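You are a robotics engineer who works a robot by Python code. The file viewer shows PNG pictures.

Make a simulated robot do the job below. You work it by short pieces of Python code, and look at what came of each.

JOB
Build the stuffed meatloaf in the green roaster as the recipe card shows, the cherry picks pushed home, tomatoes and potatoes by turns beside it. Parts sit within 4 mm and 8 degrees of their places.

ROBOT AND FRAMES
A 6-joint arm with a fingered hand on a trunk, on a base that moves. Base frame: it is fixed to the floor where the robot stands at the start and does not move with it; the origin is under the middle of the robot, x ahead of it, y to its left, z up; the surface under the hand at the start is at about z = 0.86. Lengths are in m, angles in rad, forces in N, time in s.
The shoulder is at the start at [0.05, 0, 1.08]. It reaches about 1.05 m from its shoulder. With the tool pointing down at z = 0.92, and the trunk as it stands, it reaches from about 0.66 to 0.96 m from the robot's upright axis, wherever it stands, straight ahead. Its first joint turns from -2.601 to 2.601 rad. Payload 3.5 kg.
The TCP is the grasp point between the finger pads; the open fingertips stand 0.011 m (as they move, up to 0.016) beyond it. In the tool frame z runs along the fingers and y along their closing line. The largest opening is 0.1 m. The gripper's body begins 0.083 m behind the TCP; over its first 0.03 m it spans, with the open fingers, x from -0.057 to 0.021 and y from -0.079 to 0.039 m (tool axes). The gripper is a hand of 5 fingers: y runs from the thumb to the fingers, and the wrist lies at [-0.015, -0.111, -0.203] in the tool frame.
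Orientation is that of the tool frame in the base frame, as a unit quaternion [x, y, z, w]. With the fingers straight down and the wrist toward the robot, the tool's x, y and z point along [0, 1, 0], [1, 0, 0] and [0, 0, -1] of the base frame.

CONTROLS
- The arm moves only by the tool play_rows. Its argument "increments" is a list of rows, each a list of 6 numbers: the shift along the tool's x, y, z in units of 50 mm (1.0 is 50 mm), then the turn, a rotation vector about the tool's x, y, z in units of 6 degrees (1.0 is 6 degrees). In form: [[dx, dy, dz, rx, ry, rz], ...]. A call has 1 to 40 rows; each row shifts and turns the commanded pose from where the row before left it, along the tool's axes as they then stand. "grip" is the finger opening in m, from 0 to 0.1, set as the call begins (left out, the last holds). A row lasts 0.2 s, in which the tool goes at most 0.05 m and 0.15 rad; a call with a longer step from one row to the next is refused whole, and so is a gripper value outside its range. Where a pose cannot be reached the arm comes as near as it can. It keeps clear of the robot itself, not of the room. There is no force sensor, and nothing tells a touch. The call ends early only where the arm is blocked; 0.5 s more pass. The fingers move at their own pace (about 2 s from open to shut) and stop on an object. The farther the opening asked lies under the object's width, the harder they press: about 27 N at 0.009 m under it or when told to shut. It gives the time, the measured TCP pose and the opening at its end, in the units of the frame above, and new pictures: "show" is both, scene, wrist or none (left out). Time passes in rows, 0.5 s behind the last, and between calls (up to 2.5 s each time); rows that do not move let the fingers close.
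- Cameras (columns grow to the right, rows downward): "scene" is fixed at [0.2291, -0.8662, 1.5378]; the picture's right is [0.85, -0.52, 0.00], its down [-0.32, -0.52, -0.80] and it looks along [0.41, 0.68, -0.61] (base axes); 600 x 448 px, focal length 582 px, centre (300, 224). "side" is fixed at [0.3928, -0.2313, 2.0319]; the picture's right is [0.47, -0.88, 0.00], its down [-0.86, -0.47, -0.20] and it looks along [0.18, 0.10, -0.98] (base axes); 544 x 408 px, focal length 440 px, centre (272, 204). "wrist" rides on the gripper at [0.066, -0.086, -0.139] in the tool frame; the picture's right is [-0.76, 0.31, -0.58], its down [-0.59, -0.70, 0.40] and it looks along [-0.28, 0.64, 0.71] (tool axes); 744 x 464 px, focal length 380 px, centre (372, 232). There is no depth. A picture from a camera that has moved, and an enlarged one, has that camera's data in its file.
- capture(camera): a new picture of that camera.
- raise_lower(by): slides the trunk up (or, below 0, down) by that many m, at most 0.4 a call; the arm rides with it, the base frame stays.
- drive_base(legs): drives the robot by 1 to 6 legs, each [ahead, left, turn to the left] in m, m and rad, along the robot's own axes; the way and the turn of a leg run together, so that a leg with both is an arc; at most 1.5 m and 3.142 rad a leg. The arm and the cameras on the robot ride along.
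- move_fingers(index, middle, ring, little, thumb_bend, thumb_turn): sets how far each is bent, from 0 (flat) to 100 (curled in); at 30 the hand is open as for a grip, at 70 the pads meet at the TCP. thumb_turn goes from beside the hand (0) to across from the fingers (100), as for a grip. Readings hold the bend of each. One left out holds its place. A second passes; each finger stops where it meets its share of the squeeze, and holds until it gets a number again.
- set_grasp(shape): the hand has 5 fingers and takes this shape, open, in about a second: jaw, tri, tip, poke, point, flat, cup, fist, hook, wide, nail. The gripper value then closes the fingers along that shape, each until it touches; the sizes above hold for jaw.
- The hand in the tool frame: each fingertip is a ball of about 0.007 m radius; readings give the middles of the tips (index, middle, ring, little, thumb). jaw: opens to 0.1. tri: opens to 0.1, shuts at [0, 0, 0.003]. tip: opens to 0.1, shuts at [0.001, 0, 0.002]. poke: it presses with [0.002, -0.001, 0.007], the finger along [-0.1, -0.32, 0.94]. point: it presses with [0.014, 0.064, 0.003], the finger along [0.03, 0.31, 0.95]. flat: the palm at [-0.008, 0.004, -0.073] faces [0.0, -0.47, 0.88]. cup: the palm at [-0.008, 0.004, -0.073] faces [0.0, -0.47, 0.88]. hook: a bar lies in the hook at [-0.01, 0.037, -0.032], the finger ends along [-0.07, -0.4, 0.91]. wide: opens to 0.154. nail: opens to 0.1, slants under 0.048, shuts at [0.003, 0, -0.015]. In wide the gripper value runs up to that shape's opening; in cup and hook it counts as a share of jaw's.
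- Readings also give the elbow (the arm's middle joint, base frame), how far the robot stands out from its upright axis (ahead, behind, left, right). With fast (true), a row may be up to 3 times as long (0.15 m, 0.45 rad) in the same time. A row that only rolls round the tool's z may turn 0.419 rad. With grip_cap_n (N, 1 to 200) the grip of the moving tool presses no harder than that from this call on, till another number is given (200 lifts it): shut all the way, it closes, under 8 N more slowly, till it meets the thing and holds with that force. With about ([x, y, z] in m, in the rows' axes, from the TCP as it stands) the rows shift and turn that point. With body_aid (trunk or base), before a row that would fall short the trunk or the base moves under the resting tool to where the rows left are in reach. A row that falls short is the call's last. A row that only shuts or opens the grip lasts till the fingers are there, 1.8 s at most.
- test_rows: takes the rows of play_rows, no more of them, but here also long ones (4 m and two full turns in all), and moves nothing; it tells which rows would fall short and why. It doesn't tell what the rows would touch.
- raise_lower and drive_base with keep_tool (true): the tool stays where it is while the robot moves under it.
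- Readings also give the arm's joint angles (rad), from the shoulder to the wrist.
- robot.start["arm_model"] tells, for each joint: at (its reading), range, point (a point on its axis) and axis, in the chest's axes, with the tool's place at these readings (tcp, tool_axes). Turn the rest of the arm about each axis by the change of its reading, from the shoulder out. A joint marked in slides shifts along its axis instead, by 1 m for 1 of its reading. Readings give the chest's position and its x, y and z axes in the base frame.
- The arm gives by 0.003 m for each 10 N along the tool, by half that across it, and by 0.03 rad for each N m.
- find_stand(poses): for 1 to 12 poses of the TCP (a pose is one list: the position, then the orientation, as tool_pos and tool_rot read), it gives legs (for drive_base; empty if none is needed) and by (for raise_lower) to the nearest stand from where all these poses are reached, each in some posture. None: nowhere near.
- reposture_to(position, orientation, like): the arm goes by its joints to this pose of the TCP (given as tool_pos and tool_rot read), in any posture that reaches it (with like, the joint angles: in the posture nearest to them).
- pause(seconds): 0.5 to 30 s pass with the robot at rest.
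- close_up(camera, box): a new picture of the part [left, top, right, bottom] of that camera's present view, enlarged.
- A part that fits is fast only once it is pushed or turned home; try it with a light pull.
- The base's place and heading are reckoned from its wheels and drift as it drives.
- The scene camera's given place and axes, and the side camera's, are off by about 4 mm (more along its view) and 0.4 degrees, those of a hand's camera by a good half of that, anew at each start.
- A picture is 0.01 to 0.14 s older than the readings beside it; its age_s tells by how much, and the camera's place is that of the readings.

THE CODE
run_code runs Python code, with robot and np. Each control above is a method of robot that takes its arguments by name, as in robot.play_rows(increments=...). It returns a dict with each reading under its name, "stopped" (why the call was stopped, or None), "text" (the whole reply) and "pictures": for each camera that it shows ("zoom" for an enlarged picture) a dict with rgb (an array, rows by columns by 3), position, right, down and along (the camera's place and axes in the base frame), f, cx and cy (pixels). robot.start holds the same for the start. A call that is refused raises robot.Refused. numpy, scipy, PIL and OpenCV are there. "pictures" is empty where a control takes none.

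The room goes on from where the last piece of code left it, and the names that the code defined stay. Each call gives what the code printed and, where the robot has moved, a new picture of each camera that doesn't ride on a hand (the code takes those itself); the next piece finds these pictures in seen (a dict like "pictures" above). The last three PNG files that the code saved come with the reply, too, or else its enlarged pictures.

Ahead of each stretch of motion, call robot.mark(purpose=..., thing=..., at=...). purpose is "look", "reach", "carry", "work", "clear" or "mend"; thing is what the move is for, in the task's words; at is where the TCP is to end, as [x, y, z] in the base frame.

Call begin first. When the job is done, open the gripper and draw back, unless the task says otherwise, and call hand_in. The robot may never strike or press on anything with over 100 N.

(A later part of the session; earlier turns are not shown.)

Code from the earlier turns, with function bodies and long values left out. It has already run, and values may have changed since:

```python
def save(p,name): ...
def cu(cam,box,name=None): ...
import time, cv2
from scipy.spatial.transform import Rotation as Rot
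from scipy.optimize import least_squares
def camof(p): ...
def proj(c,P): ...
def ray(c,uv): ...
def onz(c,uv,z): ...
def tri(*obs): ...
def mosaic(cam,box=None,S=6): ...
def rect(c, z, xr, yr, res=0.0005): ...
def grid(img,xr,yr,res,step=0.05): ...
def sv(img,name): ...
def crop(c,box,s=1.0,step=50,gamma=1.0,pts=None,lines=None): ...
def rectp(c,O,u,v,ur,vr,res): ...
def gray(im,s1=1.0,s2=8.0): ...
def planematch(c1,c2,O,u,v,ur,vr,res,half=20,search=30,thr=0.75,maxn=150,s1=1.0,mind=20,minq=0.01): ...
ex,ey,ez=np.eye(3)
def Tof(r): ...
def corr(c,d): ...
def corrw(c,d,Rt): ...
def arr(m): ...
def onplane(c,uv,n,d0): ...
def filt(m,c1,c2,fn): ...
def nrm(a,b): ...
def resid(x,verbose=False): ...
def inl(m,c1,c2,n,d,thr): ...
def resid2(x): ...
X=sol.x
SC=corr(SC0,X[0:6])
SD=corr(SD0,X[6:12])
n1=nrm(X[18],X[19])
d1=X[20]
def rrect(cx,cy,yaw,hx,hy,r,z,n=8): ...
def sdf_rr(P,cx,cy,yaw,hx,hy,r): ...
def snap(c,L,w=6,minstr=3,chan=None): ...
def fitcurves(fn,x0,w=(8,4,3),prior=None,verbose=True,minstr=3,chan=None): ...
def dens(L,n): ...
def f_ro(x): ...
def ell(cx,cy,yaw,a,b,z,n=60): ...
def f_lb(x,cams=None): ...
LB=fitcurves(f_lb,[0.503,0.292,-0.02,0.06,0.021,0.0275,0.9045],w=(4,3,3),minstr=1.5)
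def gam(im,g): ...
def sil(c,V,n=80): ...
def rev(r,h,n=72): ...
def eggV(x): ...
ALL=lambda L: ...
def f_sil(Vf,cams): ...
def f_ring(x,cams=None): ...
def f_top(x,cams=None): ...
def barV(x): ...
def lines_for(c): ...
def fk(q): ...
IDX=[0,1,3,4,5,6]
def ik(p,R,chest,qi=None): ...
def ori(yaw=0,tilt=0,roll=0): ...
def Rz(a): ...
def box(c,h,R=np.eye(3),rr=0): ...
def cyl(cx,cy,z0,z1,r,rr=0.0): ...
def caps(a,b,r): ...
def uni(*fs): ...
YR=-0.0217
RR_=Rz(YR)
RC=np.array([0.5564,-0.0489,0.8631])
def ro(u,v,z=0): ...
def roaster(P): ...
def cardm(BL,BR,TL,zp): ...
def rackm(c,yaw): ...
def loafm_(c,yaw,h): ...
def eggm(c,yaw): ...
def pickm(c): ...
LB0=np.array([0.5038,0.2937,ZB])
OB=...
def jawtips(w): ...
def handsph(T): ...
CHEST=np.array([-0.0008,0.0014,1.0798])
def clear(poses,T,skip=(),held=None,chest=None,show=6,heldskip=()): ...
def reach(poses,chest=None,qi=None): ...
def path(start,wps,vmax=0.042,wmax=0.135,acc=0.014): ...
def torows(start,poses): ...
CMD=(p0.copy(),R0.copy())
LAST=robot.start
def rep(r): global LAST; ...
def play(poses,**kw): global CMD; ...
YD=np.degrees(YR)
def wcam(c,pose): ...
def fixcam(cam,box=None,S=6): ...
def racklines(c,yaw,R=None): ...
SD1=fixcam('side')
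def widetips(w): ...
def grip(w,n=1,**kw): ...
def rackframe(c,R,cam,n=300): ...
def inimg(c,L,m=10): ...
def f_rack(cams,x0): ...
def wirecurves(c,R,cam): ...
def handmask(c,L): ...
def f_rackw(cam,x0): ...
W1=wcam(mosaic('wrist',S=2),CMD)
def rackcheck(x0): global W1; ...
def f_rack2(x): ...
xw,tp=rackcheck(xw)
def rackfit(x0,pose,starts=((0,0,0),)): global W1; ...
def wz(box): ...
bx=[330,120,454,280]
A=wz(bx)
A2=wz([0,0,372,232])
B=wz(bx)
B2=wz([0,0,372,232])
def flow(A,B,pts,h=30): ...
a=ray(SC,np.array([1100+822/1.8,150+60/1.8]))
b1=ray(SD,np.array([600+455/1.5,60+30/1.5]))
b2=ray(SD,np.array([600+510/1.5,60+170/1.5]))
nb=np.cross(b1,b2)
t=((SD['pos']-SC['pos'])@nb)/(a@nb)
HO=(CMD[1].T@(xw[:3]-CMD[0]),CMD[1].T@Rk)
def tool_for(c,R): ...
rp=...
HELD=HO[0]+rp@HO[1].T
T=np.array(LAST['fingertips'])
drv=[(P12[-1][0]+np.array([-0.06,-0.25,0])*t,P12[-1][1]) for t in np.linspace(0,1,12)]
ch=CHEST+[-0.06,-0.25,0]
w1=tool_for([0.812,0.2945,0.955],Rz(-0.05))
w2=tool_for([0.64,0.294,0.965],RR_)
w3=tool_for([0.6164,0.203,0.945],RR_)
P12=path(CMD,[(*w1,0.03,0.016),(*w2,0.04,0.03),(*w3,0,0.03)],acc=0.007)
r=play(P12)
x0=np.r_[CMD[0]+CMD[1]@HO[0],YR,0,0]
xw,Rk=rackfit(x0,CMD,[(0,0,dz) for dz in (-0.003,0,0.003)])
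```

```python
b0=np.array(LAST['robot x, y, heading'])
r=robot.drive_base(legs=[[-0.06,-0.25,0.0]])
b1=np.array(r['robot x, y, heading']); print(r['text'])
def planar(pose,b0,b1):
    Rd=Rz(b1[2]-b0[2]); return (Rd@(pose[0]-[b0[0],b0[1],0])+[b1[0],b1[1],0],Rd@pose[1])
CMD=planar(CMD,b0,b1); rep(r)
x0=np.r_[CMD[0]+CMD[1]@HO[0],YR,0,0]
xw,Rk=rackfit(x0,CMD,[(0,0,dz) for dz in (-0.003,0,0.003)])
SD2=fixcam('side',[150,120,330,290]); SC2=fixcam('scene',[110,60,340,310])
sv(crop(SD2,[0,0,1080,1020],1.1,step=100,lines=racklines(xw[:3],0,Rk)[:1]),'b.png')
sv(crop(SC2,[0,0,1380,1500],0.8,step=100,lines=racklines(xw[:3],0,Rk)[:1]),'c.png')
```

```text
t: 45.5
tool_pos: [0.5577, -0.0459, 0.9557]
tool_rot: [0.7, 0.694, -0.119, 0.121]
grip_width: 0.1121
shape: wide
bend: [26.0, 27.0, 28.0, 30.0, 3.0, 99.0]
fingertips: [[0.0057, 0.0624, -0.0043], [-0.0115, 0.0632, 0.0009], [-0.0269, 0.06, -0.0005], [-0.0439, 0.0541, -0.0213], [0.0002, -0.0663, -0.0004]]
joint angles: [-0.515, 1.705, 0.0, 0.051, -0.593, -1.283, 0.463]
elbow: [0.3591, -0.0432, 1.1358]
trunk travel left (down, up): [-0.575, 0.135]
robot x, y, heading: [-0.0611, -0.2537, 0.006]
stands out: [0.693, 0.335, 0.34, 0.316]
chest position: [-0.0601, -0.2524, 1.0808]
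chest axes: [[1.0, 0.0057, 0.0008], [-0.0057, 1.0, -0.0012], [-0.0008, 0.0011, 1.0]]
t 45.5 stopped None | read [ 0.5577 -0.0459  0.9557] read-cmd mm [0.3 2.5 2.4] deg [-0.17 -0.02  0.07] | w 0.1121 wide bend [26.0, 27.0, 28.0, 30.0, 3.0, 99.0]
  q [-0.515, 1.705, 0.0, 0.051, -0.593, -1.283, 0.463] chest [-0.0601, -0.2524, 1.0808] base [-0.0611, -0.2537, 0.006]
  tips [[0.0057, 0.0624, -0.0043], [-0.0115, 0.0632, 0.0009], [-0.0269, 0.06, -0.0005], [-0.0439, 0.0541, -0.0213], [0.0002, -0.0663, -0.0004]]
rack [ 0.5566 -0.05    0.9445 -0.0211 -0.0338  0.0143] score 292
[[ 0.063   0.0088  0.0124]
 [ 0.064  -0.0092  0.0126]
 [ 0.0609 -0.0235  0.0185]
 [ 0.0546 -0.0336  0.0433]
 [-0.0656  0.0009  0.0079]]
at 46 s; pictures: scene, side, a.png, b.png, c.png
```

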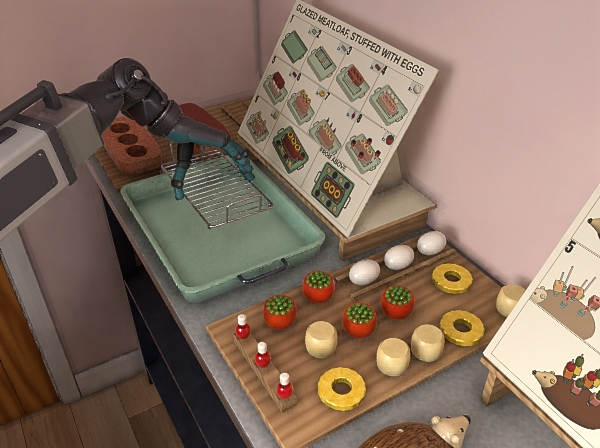

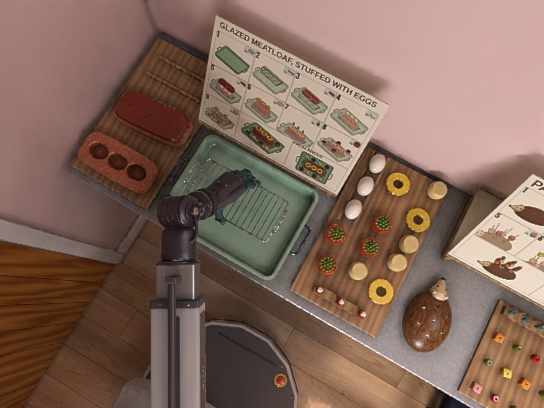

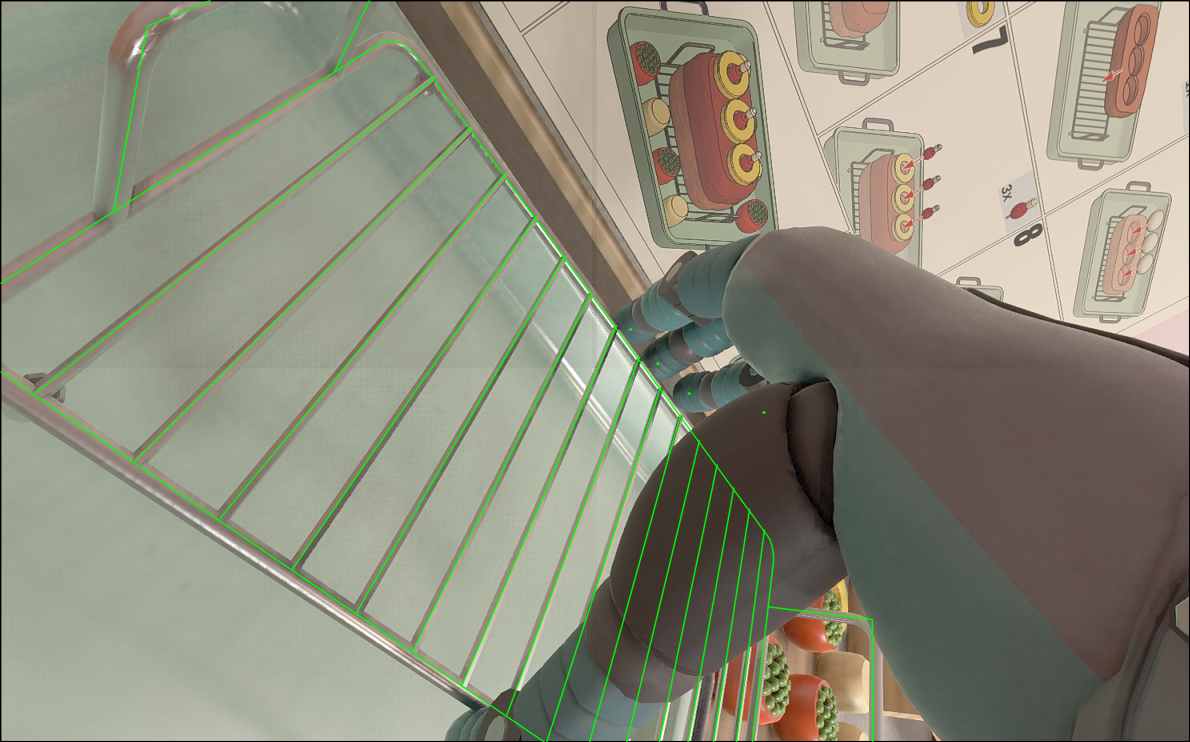

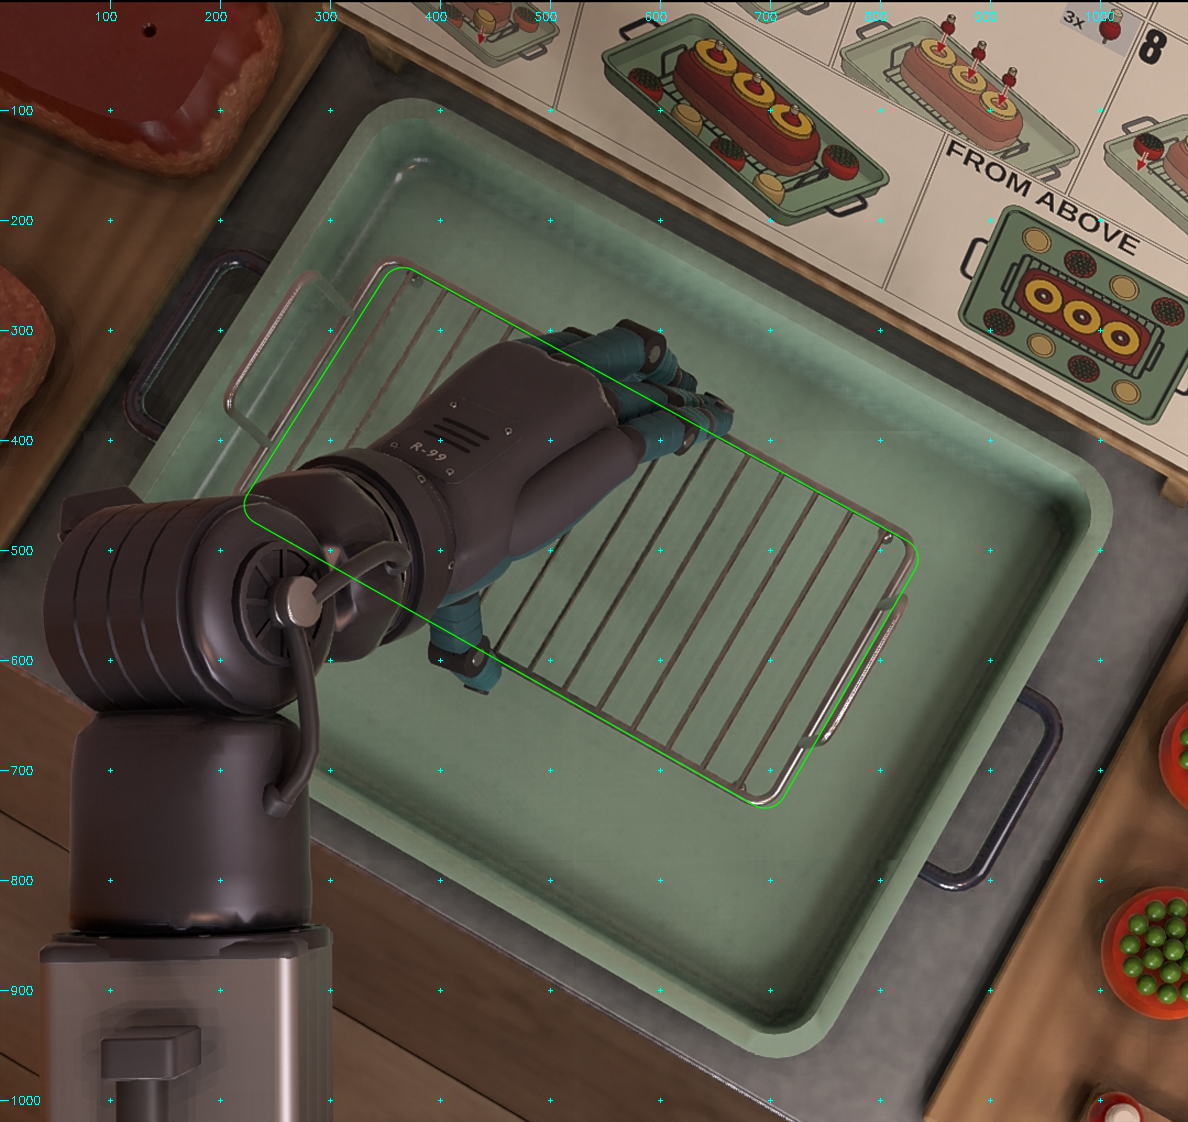

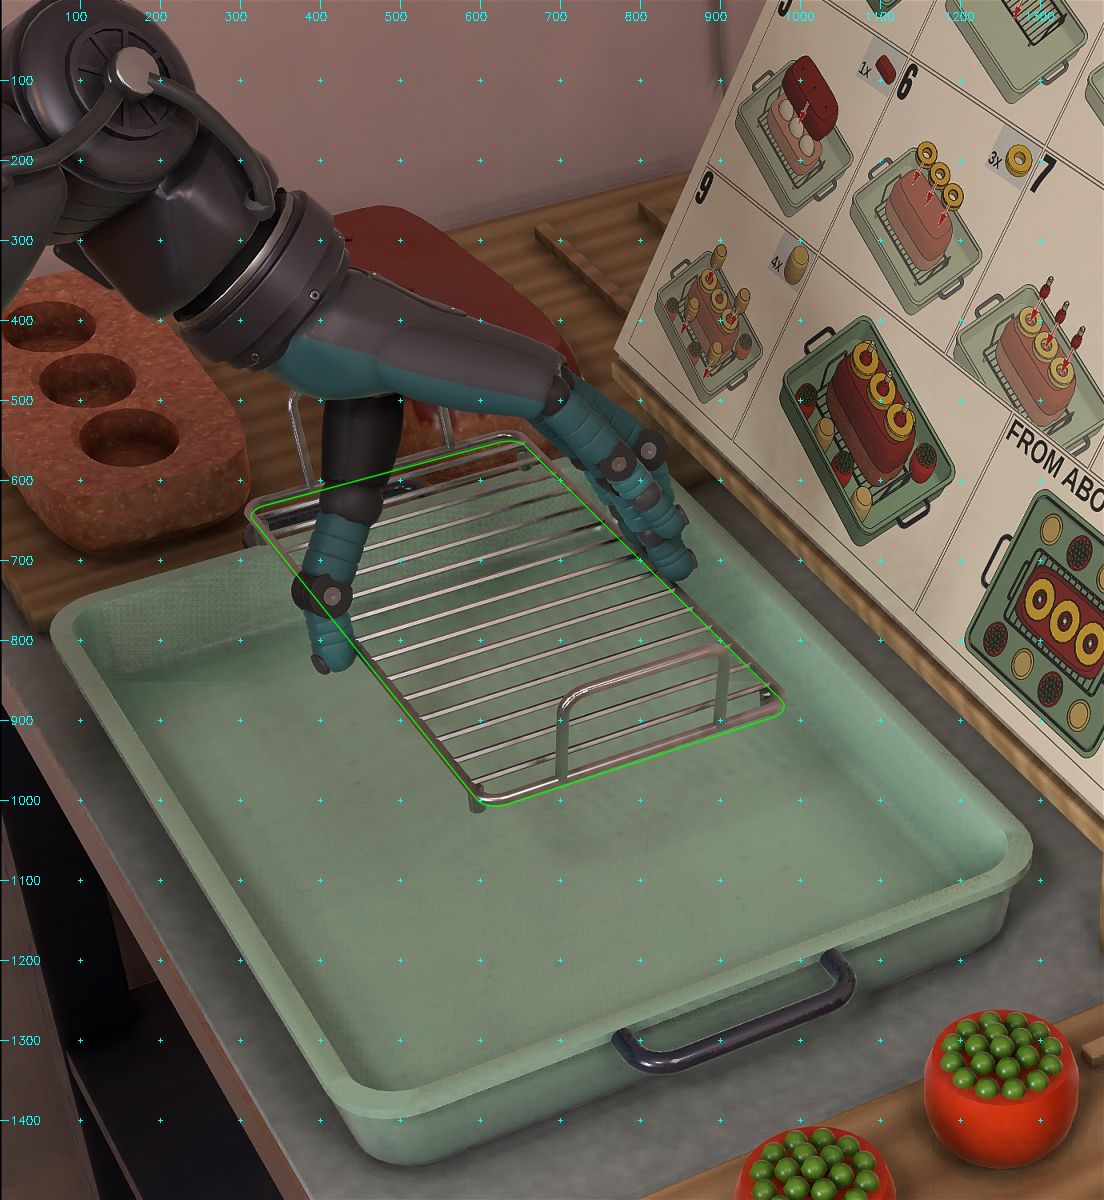

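```python
def rackworld(x0,cams):
    x0=np.array(x0,float)
    def f(x):
        R=Rz(x[3])@Rot.from_rotvec([x[4],x[5],0]).as_matrix(); o=[]
        for c in cams:
            for L,L0 in zip(rackframe(x[:3],R,c),rackframe(x0[:3],Rz(x0[3]),c)): o.append((c,L,inimg(c,L0)))
        return o
    return fitcurves(f,x0,w=(4,3,2,2),minstr=2)
xf=rackworld(xw+[0.0005,0.003,0.001,0,0,0],(SD2,SC2))
xf=rackworld(xf,(SD2,SC2))
Rf=Rz(xf[3])@Rot.from_rotvec([xf[4],xf[5],0]).as_matrix()
# card texture reference (side camera, hand away)
cuu=np.array([-np.sin(X[19]),-np.cos(X[19]),0]); cvv=np.cross(n1,cuu); CO=np.array([0.7056,0.158,0.9246]); CO=CO-n1*(CO@n1-d1)
def locate(W,pose,planes=None,verbose=True):
    """true tool pose from the wrist picture"""
    p,R=pose
    for it in range(2):
        c=wcam(W,(p,R)); P3=[];UV=[]
        for ref,O,u,v,ur,vr in (planes or [(SD1,CO,cuu,cvv,(-0.02,0.44),(-0.02,0.32))]):
            m=planematch(ref,c,O,u,v,ur,vr,0.0005,half=16,search=16 if it==0 else 8,thr=0.75,maxn=200,mind=16)
            P3+=[x[3] for x in m]; UV+=[x[1] for x in m]
        P3=np.array(P3);UV=np.array(UV)
        if len(P3)<8: print('too few',len(P3)); return None
        def r(x): return np.r_[(proj(wcam(W,(p+x[:3],Rot.from_rotvec(x[3:]).as_matrix()@R)),P3)-UV).ravel()/0.5,x[:3]/0.005,x[3:]/0.008]
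        s=least_squares(r,np.zeros(6),loss='cauchy',x_scale=0.001)
        p=p+s.x[:3]; R=Rot.from_rotvec(s.x[3:]).as_matrix()@R
    if verbose: print('located n',len(P3),'med px',(np.median(np.abs(s.fun))*0.5).round(2),'true-pose mm',((p-pose[0])*1000).round(1),'deg',np.degrees(Rot.from_matrix(R@pose[1].T).as_rotvec()).round(2))
    return p,R
TP=locate(W1,CMD)
print('true - reading',((TP[0]-Tof(LAST)[0])*1000).round(1))
print('rack via wrist',(TP[0]+TP[1]@CMD[1].T@(xw[:3]-CMD[0])).round(4))
sv(crop(SD2,[150,200,950,850],1.4,step=0,lines=racklines(xf[:3],0,Rf)),'b.png')
```

```text
fit [ 0.557  -0.0484  0.9464 -0.0194 -0.036   0.0063] n 862 med 0.37
fit [ 0.557  -0.0484  0.9464 -0.0194 -0.036   0.0063] n 862 med 0.27
located n 69 med px 0.05 true-pose mm [1.3 4.3 0.8] deg [-0.2   0.03 -0.13]
true - reading [ 1.   1.8 -1.6]
rack via wrist [ 0.5578 -0.0457  0.9453]
at 46 s; pictures: b.png
```

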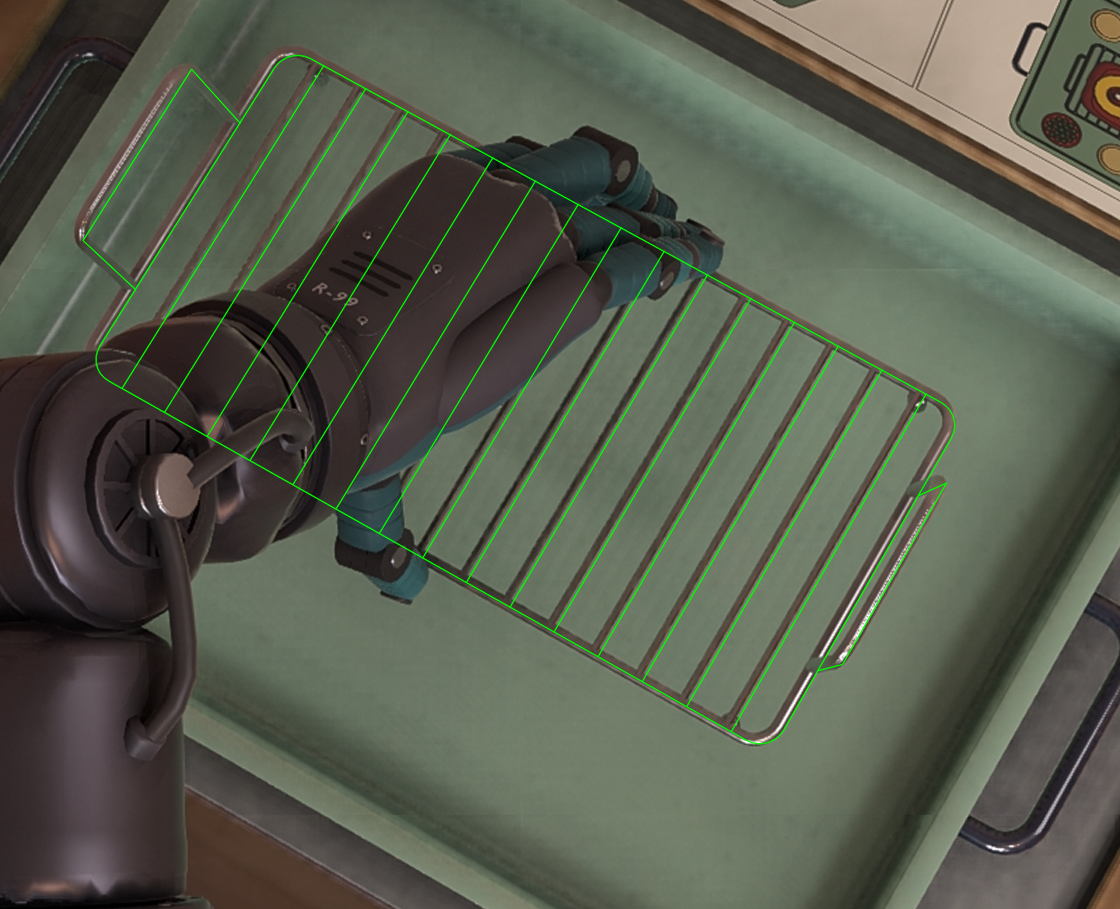

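```python
HO=(CMD[1].T@(xw[:3]-CMD[0]),CMD[1].T@Rk); HELD=HO[0]+rp@HO[1].T
CMD=TP; CHEST=np.array(LAST['chest position'])+[0.001,0.002,0]
T=np.array(LAST['fingertips'])
w1=tool_for(RC+[0,0,0.03],RR_); w2=tool_for(RC+[0,0,0.0012],RR_)
P13=path(CMD,[(*w1,0.015,0.02),(*w2,0,0.008)],acc=0.007)
print(len(P13),clear(P13,T,held=HELD)); print(reach(P13))
r=play(P13)
xw,Rk=rackfit(np.r_[CMD[0]+CMD[1]@HO[0],YR,0,0],CMD,[(0,0,dz) for dz in (-0.002,0,0.002)])
TP=locate(W1,CMD)
print('rack via wrist',(TP[0]+TP[1]@CMD[1].T@(xw[:3]-CMD[0])-RC).round(4),Rot.from_matrix(TP[1]@CMD[1].T@Rk@RR_.T).as_rotvec().round(4))
SD2=fixcam('side',[170,145,310,265]); sv(crop(SD2,[0,0,840,720],1.4,step=0,lines=racklines(RC,YR)),'b.png')
```

```text
8 roaster 1.6 (th@7); H:roaster 3.2 (held@7); counter 5.3 (th@7); H:counter 6.9 (held@7); H:rhandles 63.4 (held@7); card 68.2 (mf@2)
qmin [-0.52  1.55  0.04 -0.61 -1.27  0.47] qmax [-0.51  1.69  0.05 -0.59 -1.12  0.57] dq [0.   0.03 0.   0.   0.04 0.02]
t 47.5 stopped None | read [ 0.5546 -0.0491  0.8743] read-cmd mm [-2.6 -1.5  1.2] deg [-0.14 -0.    0.  ] | w 0.1124 wide bend [26.0, 26.0, 29.0, 30.0, 3.0, 99.0]
  q [-0.501, 1.552, 0.0, 0.035, -0.606, -1.127, 0.564] chest [-0.06, -0.2519, 1.0808] base [-0.061, -0.2532, 0.006]
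  tips [[0.0065, 0.0638, -0.0052], [-0.0111, 0.0639, 0.0014], [-0.0273, 0.0593, -0.0008], [-0.0439, 0.0541, -0.0213], [0.0002, -0.0663, -0.0004]]
rack [ 0.5563 -0.0491  0.8643 -0.0204 -0.0054 -0.0097] score 334
[[ 0.0646  0.0098  0.0125]
 [ 0.0649 -0.0089  0.0113]
 [ 0.0604 -0.0238  0.0182]
 [ 0.0551 -0.0337  0.0426]
 [-0.0654  0.0011  0.0086]]
located n 49 med px 0.04 true-pose mm [-0.8  0.  -0.2] deg [-0.13  0.09 -0.17]
rack via wrist [-0.0009 -0.0001  0.001 ] [-0.008  -0.0079 -0.0016]
at 48 s; pictures: scene, side, a.png, b.png
```

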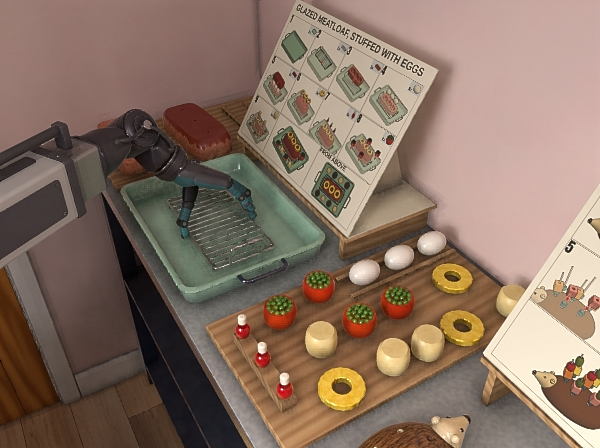

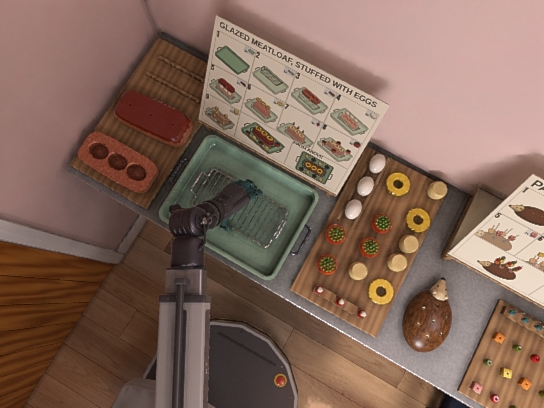

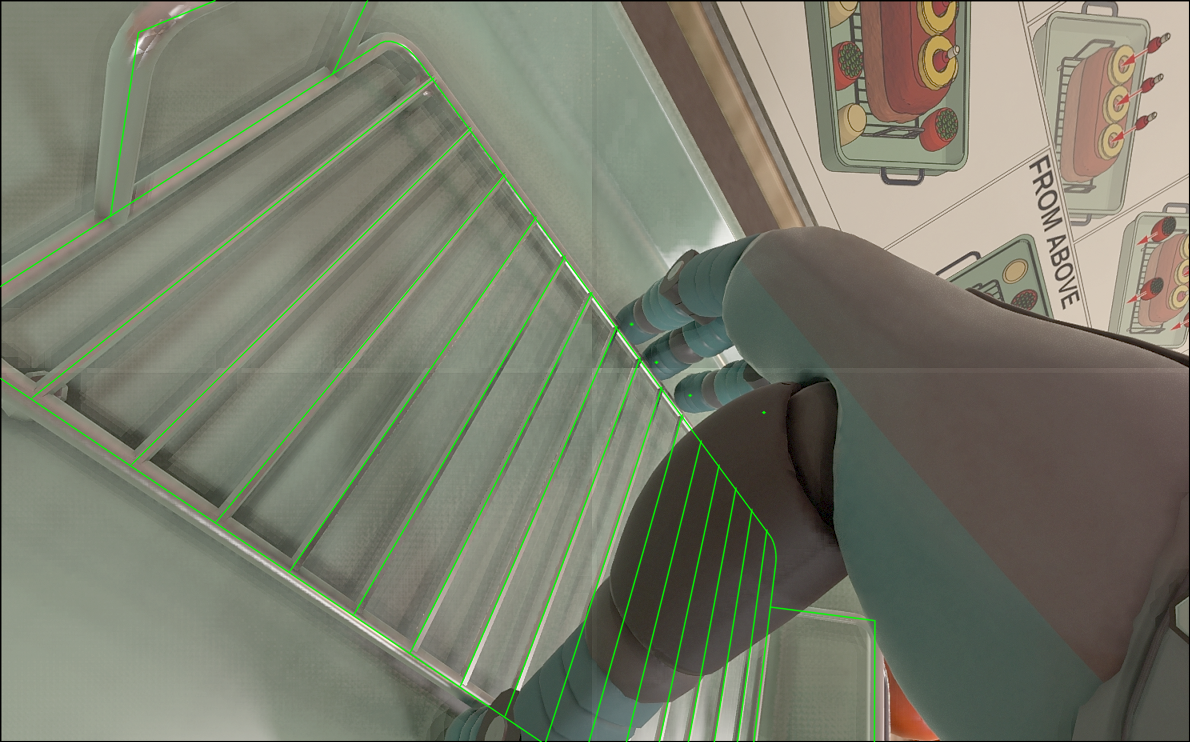

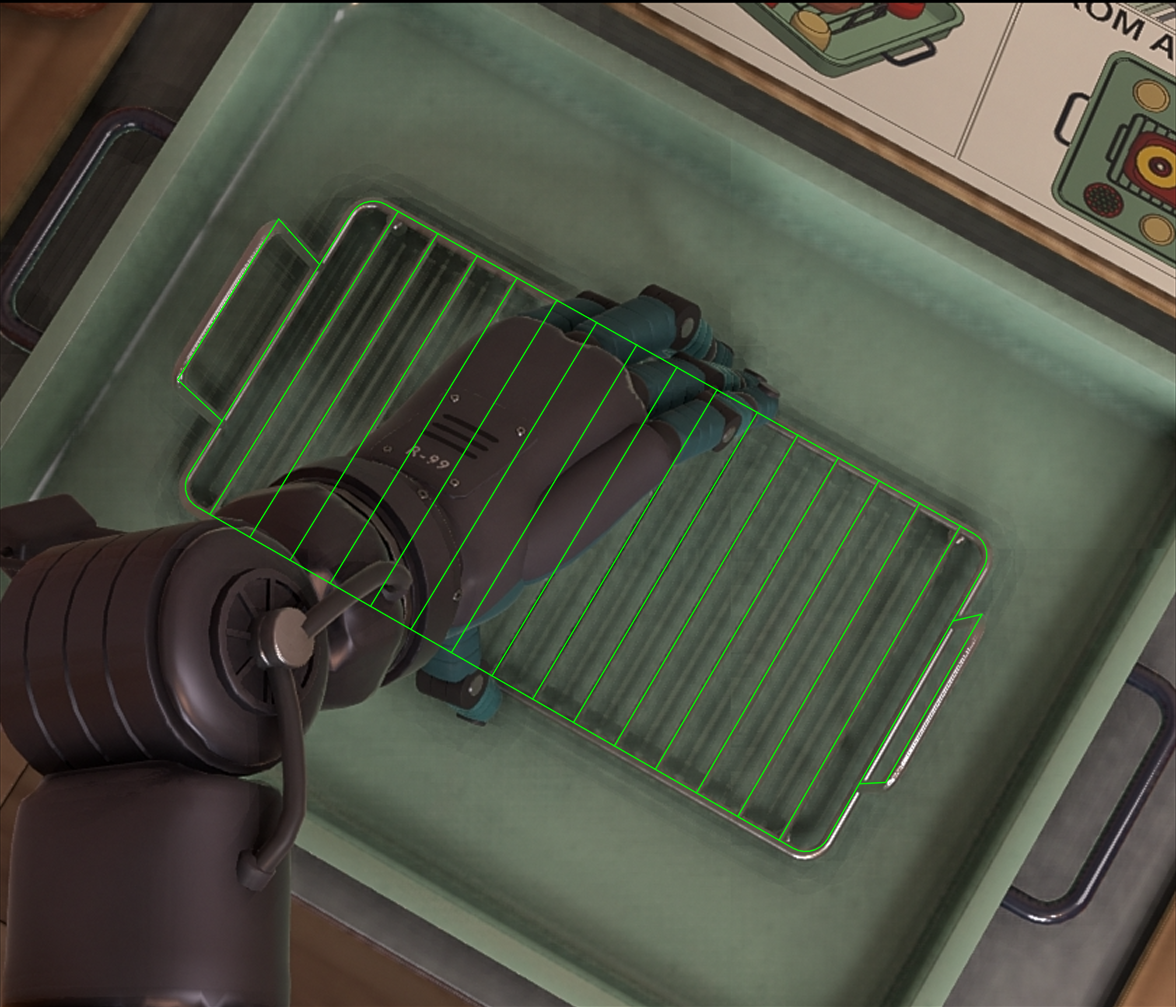

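```python
OB['rack']=rackm(RC,YR)
robot.mark(purpose='clear',thing='rack',at=[float(v) for v in CMD[0]])
r=grip(0.13)
Rl=ori(np.degrees(-0.0215),-10,0)
Gl=LB0+[0,0,0.0235]-Rl@np.array([-0.003,-0.001,0.002])
P14=path(CMD,[(CMD[0]+[0,0,0.085],ori(YD,-16),0.05,0.03),(Gl+[0.004,-0.01,0.07],Rl,0.05),(Gl+[0,0,0.025],Rl,0.01,0.025),(Gl,Rl,0,0.012)])
T=np.array(LAST['fingertips']); print(len(P14),clear(P14,T)); print(reach(P14))
print(((Gl+jawtips(0.097)@Rl.T-LB0)).round(4))
SD2=fixcam('side',[170,145,310,265]); sv(crop(SD2,[0,0,840,720],1.4,step=0,lines=racklines(RC,YR)[:1]),'b.png')
xw,Rk=rackfit(np.r_[RC,YR,0,0],TP,[(dx,0,0) for dx in (-0.002,0,0.002)])
```

```text
t 48.7 stopped None | read [ 0.5547 -0.0486  0.8744] read-cmd mm [-2.5 -1.   1.3] deg [-0.14 -0.    0.  ] | w 0.1298 wide bend [21.0, 21.0, 21.0, 13.0, 0.0, 100.0]
  q [-0.503, 1.552, 0.0, 0.037, -0.606, -1.127, 0.564] chest [-0.0601, -0.252, 1.0808] base [-0.061, -0.2532, 0.006]
  tips [[0.0063, 0.0722, -0.01], [-0.011, 0.0716, -0.006], [-0.0272, 0.0709, -0.0086], [-0.0443, 0.0663, -0.0297], [-0.0006, -0.0738, -0.0053]]
16 rack 8.2 (th@0); roaster 14.3 (th@0); loafB 15.6 (th@15); counter 18.0 (th@0); boardL 22.8 (th@15); loafT 24.7 (ff@15)
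qmin [-0.96  1.56  0.04 -0.63 -1.43  0.5 ] qmax [-0.5   1.72  0.22 -0.55 -1.14  0.98] dq [0.06 0.06 0.02 0.02 0.06 0.06]
[[ 0.0557  0.0079  0.0234]
 [ 0.0563 -0.0095  0.0225]
 [ 0.057  -0.0256  0.0293]
 [ 0.0529 -0.0367  0.0524]
 [-0.0554  0.0039  0.0215]]
rack [ 0.5558 -0.049   0.8632 -0.025  -0.0033  0.    ] score 311
[[ 0.0725  0.0113  0.0187]
 [ 0.0721 -0.0064  0.02  ]
 [ 0.0715 -0.0211  0.0273]
 [ 0.0666 -0.0311  0.0525]
 [-0.0733  0.0016  0.0138]]
at 49 s; pictures: scene, side, b.png, a.png
```

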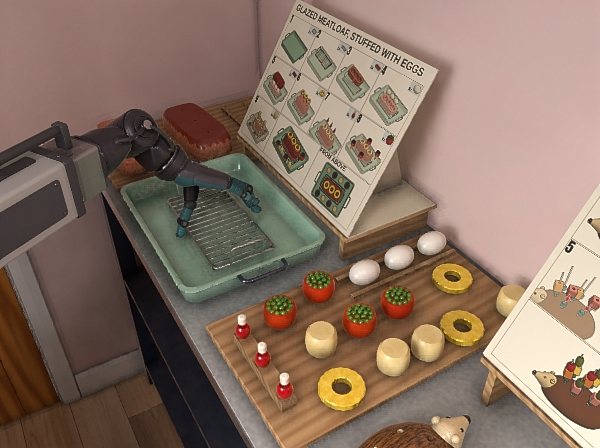

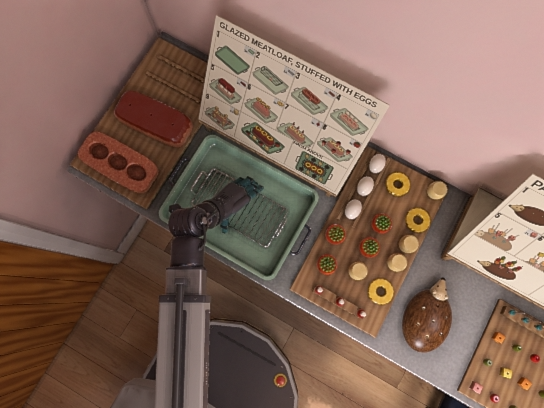

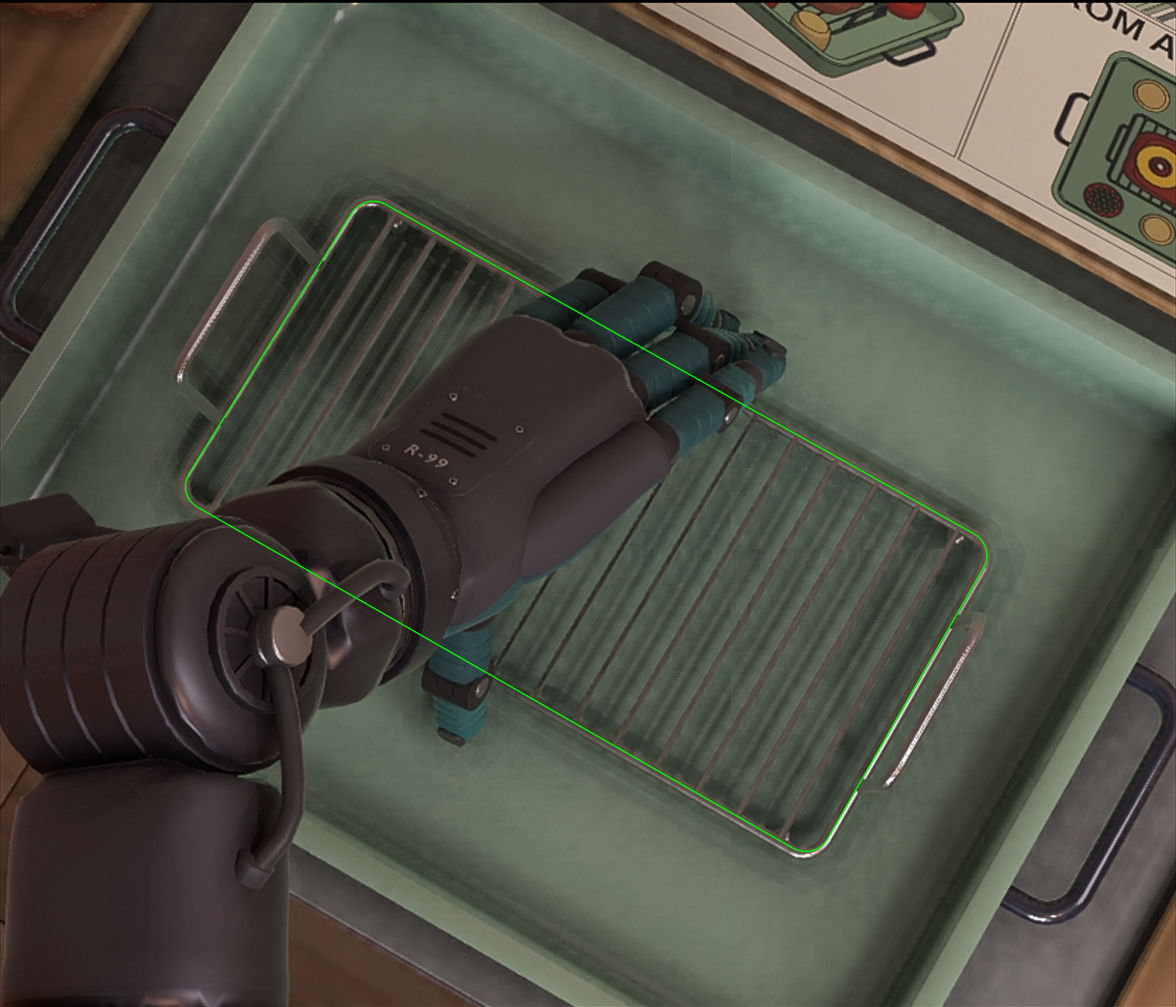

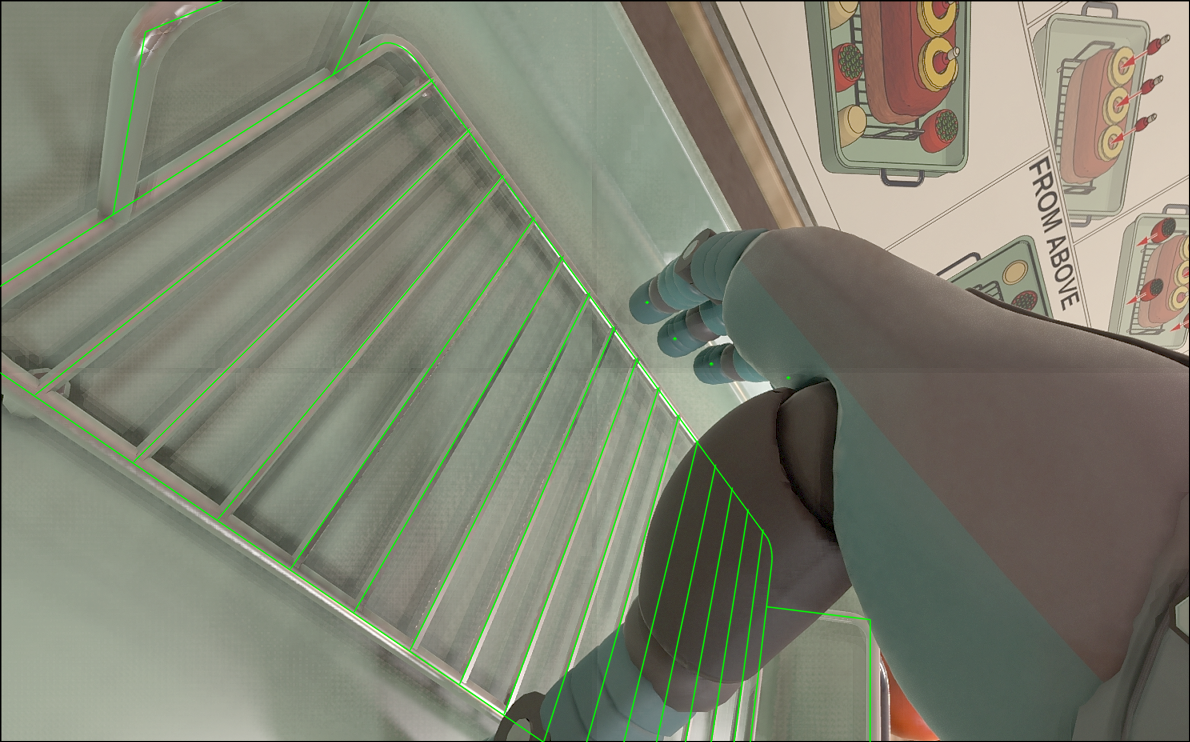

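```python
robot.mark(purpose='reach',thing='meatloaf bottom half',at=[float(v) for v in Gl])
r=play(P14,grip=0.12)
W1=wcam(mosaic('wrist',S=2),CMD)
def f_lbw(x): 
    o=f_lb(np.r_[x[0],x[1],x[3],LB[3:6],x[2]],cams=(W1,)); return [(c,L,inimg(c,L)&handmask(c,L)) for c,L,m in o]
xl=fitcurves(f_lbw,[LB[0],LB[1],LB[6],LB[2]],w=(10,6,4,3),minstr=1); print(xl-[LB[0],LB[1],LB[6],LB[2]])
tp=CMD[0]+np.array(LAST['fingertips'])@CMD[1].T
sv(crop(W1,[0,0,1488,928],0.8,step=0,gamma=0.6,lines=[L for c,L,m in f_lb(LB,cams=(W1,))],pts=tp),'a.png')
SD2=fixcam('side',[150,140,320,290]); SC2=fixcam('scene',[130,160,320,300])
xf=rackworld(np.r_[0.5558,-0.049,0.8631,-0.025,0,0],(SD2,SC2))
```

```text
t 52.3 stopped None | read [0.5007 0.2957 0.8956] read-cmd mm [-4.2 -1.3 -0.5] deg [-0.22  0.06  0.01] | w 0.1209 wide bend [25.0, 25.0, 23.0, 17.0, 0.0, 100.0]
  q [-0.953, 1.599, 0.0, 0.218, -0.632, -1.374, 0.977] chest [-0.0607, -0.2518, 1.0791] base [-0.061, -0.2532, 0.006]
  tips [[0.0057, 0.0656, -0.0056], [-0.0114, 0.0675, -0.0018], [-0.0272, 0.0681, -0.0059], [-0.0437, 0.0622, -0.0288], [0.0004, -0.0678, -0.0024]]
Traceback (most recent call last):
  File "code57", line 7, in <module>
    xl=fitcurves(f_lbw,[LB[0],LB[1],LB[6],LB[2]],w=(10,6,4,3),minstr=1); print(xl-[LB[0],LB[1],LB[6],LB[2]])
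  File "code18", line 26, in fitcurves
    s=least_squares(r,x,loss='cauchy',f_scale=0.7,x_scale=0.001); x=s.x
ValueError: could not broadcast input array from shape (0,) into shape (81,)
at 52 s; pictures: scene, side, 693_zoom.png, 694_zoom.png, 695_zoom.png
```

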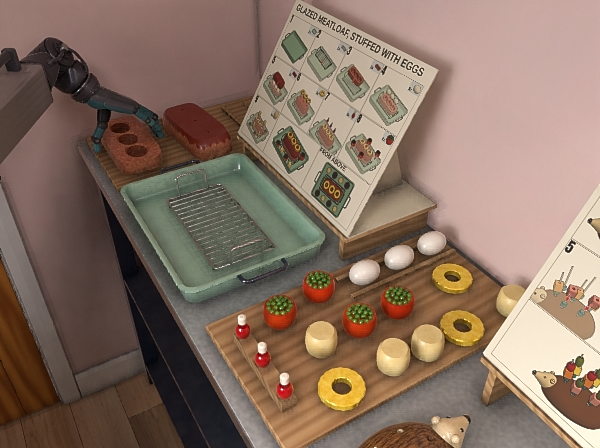

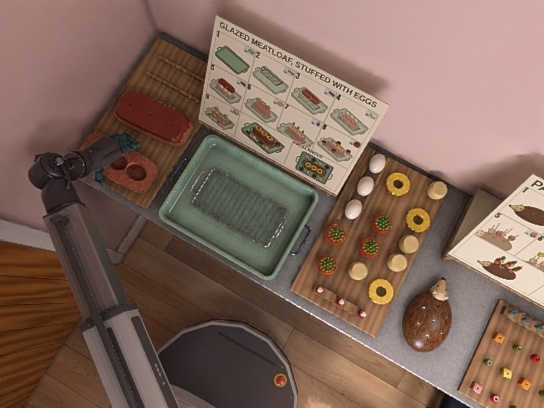

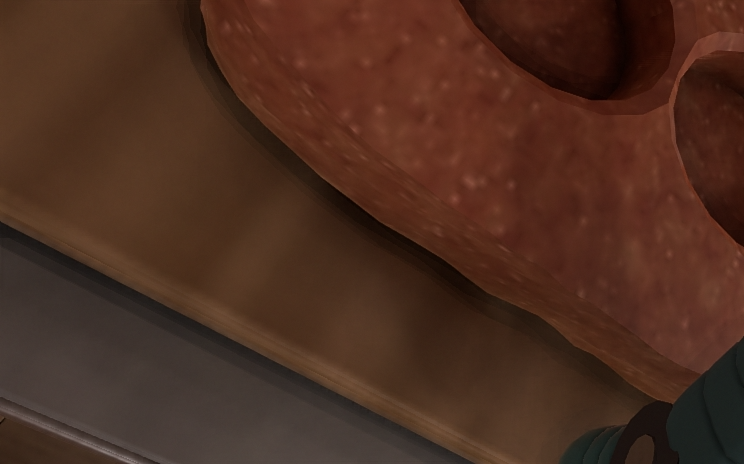

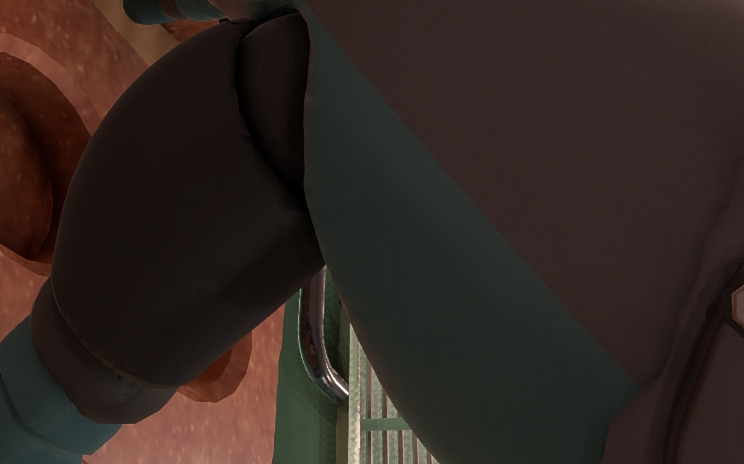

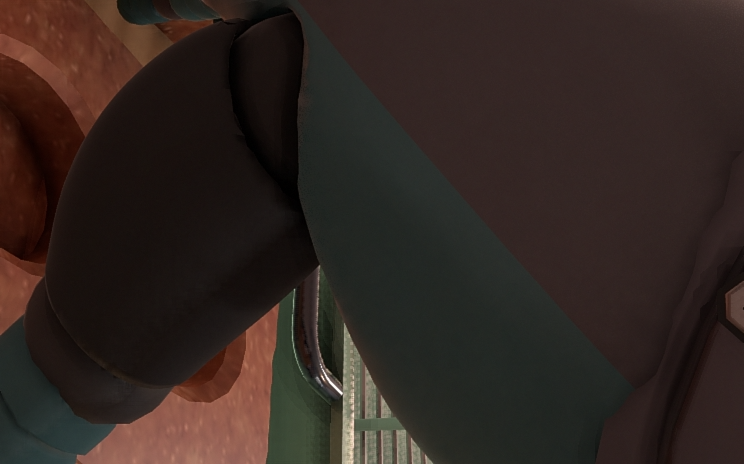

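```python
LOAFPL=(SD1,np.array([0,0,0.907]),-ey,ex,(-0.42,-0.16),(0.44,0.57))
TPl=locate(W1,CMD,planes=[(SD,np.array([0,0,0.907]),-ey,ex,(-0.42,-0.16),(0.44,0.57))])
tp=CMD[0]+np.array(LAST['fingertips'])@CMD[1].T
sv(crop(W1,[0,0,1488,928],0.8,step=0,gamma=0.6,lines=[L for c,L,m in f_lb(LB,cams=(W1,))],pts=tp),'a.png')
SD2=fixcam('side',[150,140,320,290]); SC2=fixcam('scene',[130,160,320,300])
xf=rackworld(np.r_[0.5558,-0.049,0.8631,-0.025,0,0],(SD2,SC2))
```

```text
located n 23 med px 0.16 true-pose mm [-1.2  1.6 -2.1] deg [-0.18 -0.03 -0.07]
fit [ 0.5567 -0.0471  0.8613 -0.023   0.001  -0.0033] n 1059 med 0.5
at 52 s; pictures: a.png
```

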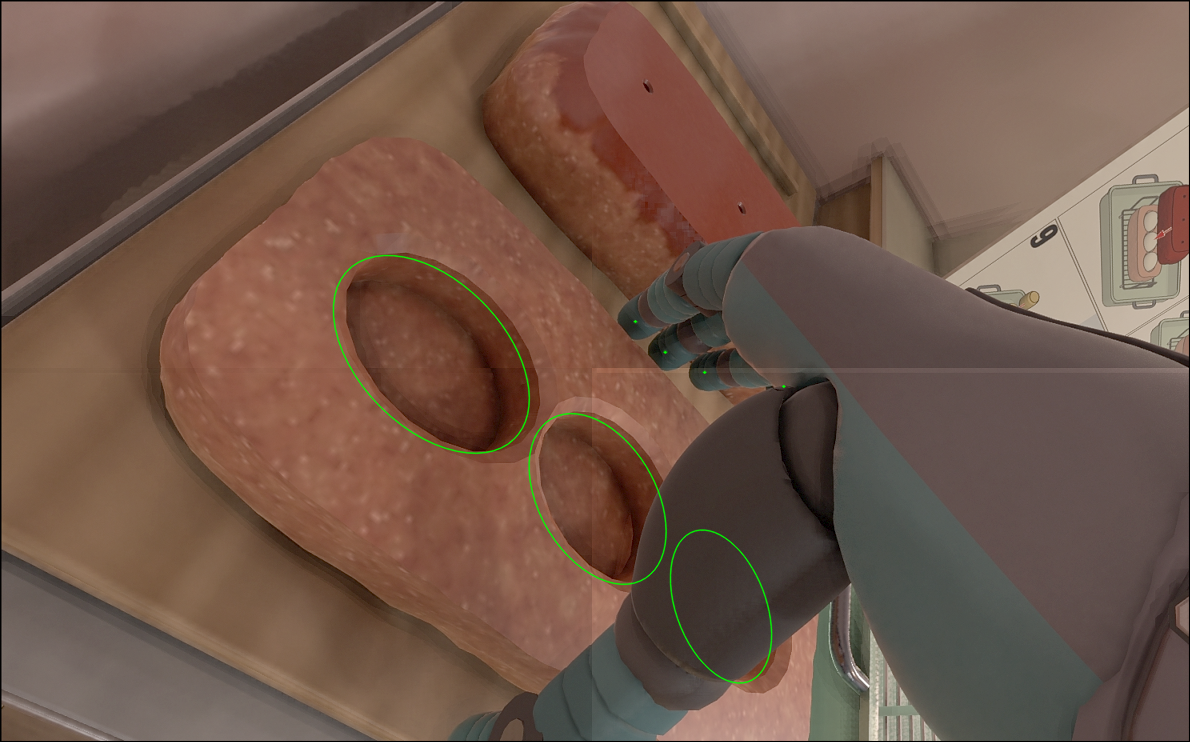

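```python
r=grip(0.084,n=4,grip_cap_n=200)
LBREF=[(SD,np.array([0,0,0.907]),-ey,ex,(-0.42,-0.16),(0.44,0.57))]
def loaf_in_hand(guess):
    global W1
    W1=mosaic('wrist',S=2)
    P=locate(W1,guess,planes=LBREF)
    return P,(P[1].T@(LB0-P[0]),P[1].T@Rz(-0.0215))
PG,HO=loaf_in_hand(TPl); print(HO[0].round(4))
robot.mark(purpose='carry',thing='meatloaf bottom half',at=[0.557,-0.046,0.90])
r=play(path(CMD,[(CMD[0]+[0,0,0.014],CMD[1],0,0.007)]))
PG2,HO2=loaf_in_hand(PG); print(HO2[0].round(4))
sv(gam(W1['rgb'],0.6)[::2,::2],'a.png')
```

```text
t 54.1 stopped None | read [0.4998 0.297  0.8962] read-cmd mm [-5.1  0.   0.1] deg [ 0.26 -0.11  0.02] | w 0.0952 wide bend [33.0, 36.0, 36.0, 41.0, 31.0, 98.0]
  q [-0.951, 1.6, 0.0, 0.216, -0.625, -1.368, 0.977] chest [-0.0607, -0.252, 1.0791] base [-0.061, -0.2533, 0.006]
  tips [[0.0066, 0.0531, 0.0009], [-0.0118, 0.0493, 0.0035], [-0.0273, 0.0505, 0.0014], [-0.0429, 0.0449, -0.0167], [0.0001, -0.0555, 0.0021]]
located n 25 med px 0.18 true-pose mm [3.8 0.2 1.2] deg [ 0.41  0.05 -0.01]
[-0.001  -0.0036  0.0246]
t 55.2 stopped None | read [0.5023 0.2951 0.9109] read-cmd mm [-2.6 -1.9  0.8] deg [ 0.18 -0.19  0.03] | w 0.0952 wide bend [33.0, 37.0, 36.0, 41.0, 31.0, 98.0]
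  q [-0.951, 1.62, 0.0, 0.216, -0.627, -1.382, 0.967] chest [-0.0604, -0.2515, 1.0791] base [-0.061, -0.2532, 0.006]
  tips [[0.0066, 0.0531, 0.0009], [-0.0118, 0.0493, 0.0035], [-0.0269, 0.0496, 0.0002], [-0.0429, 0.0449, -0.0167], [0.0008, -0.0559, 0.0035]]
located n 25 med px 0.21 true-pose mm [-0.1 -0.4  0.6] deg [0.4  0.32 0.4 ]
[-0.0006 -0.0034  0.025 ]
at 55 s; pictures: scene, side, a.png
```

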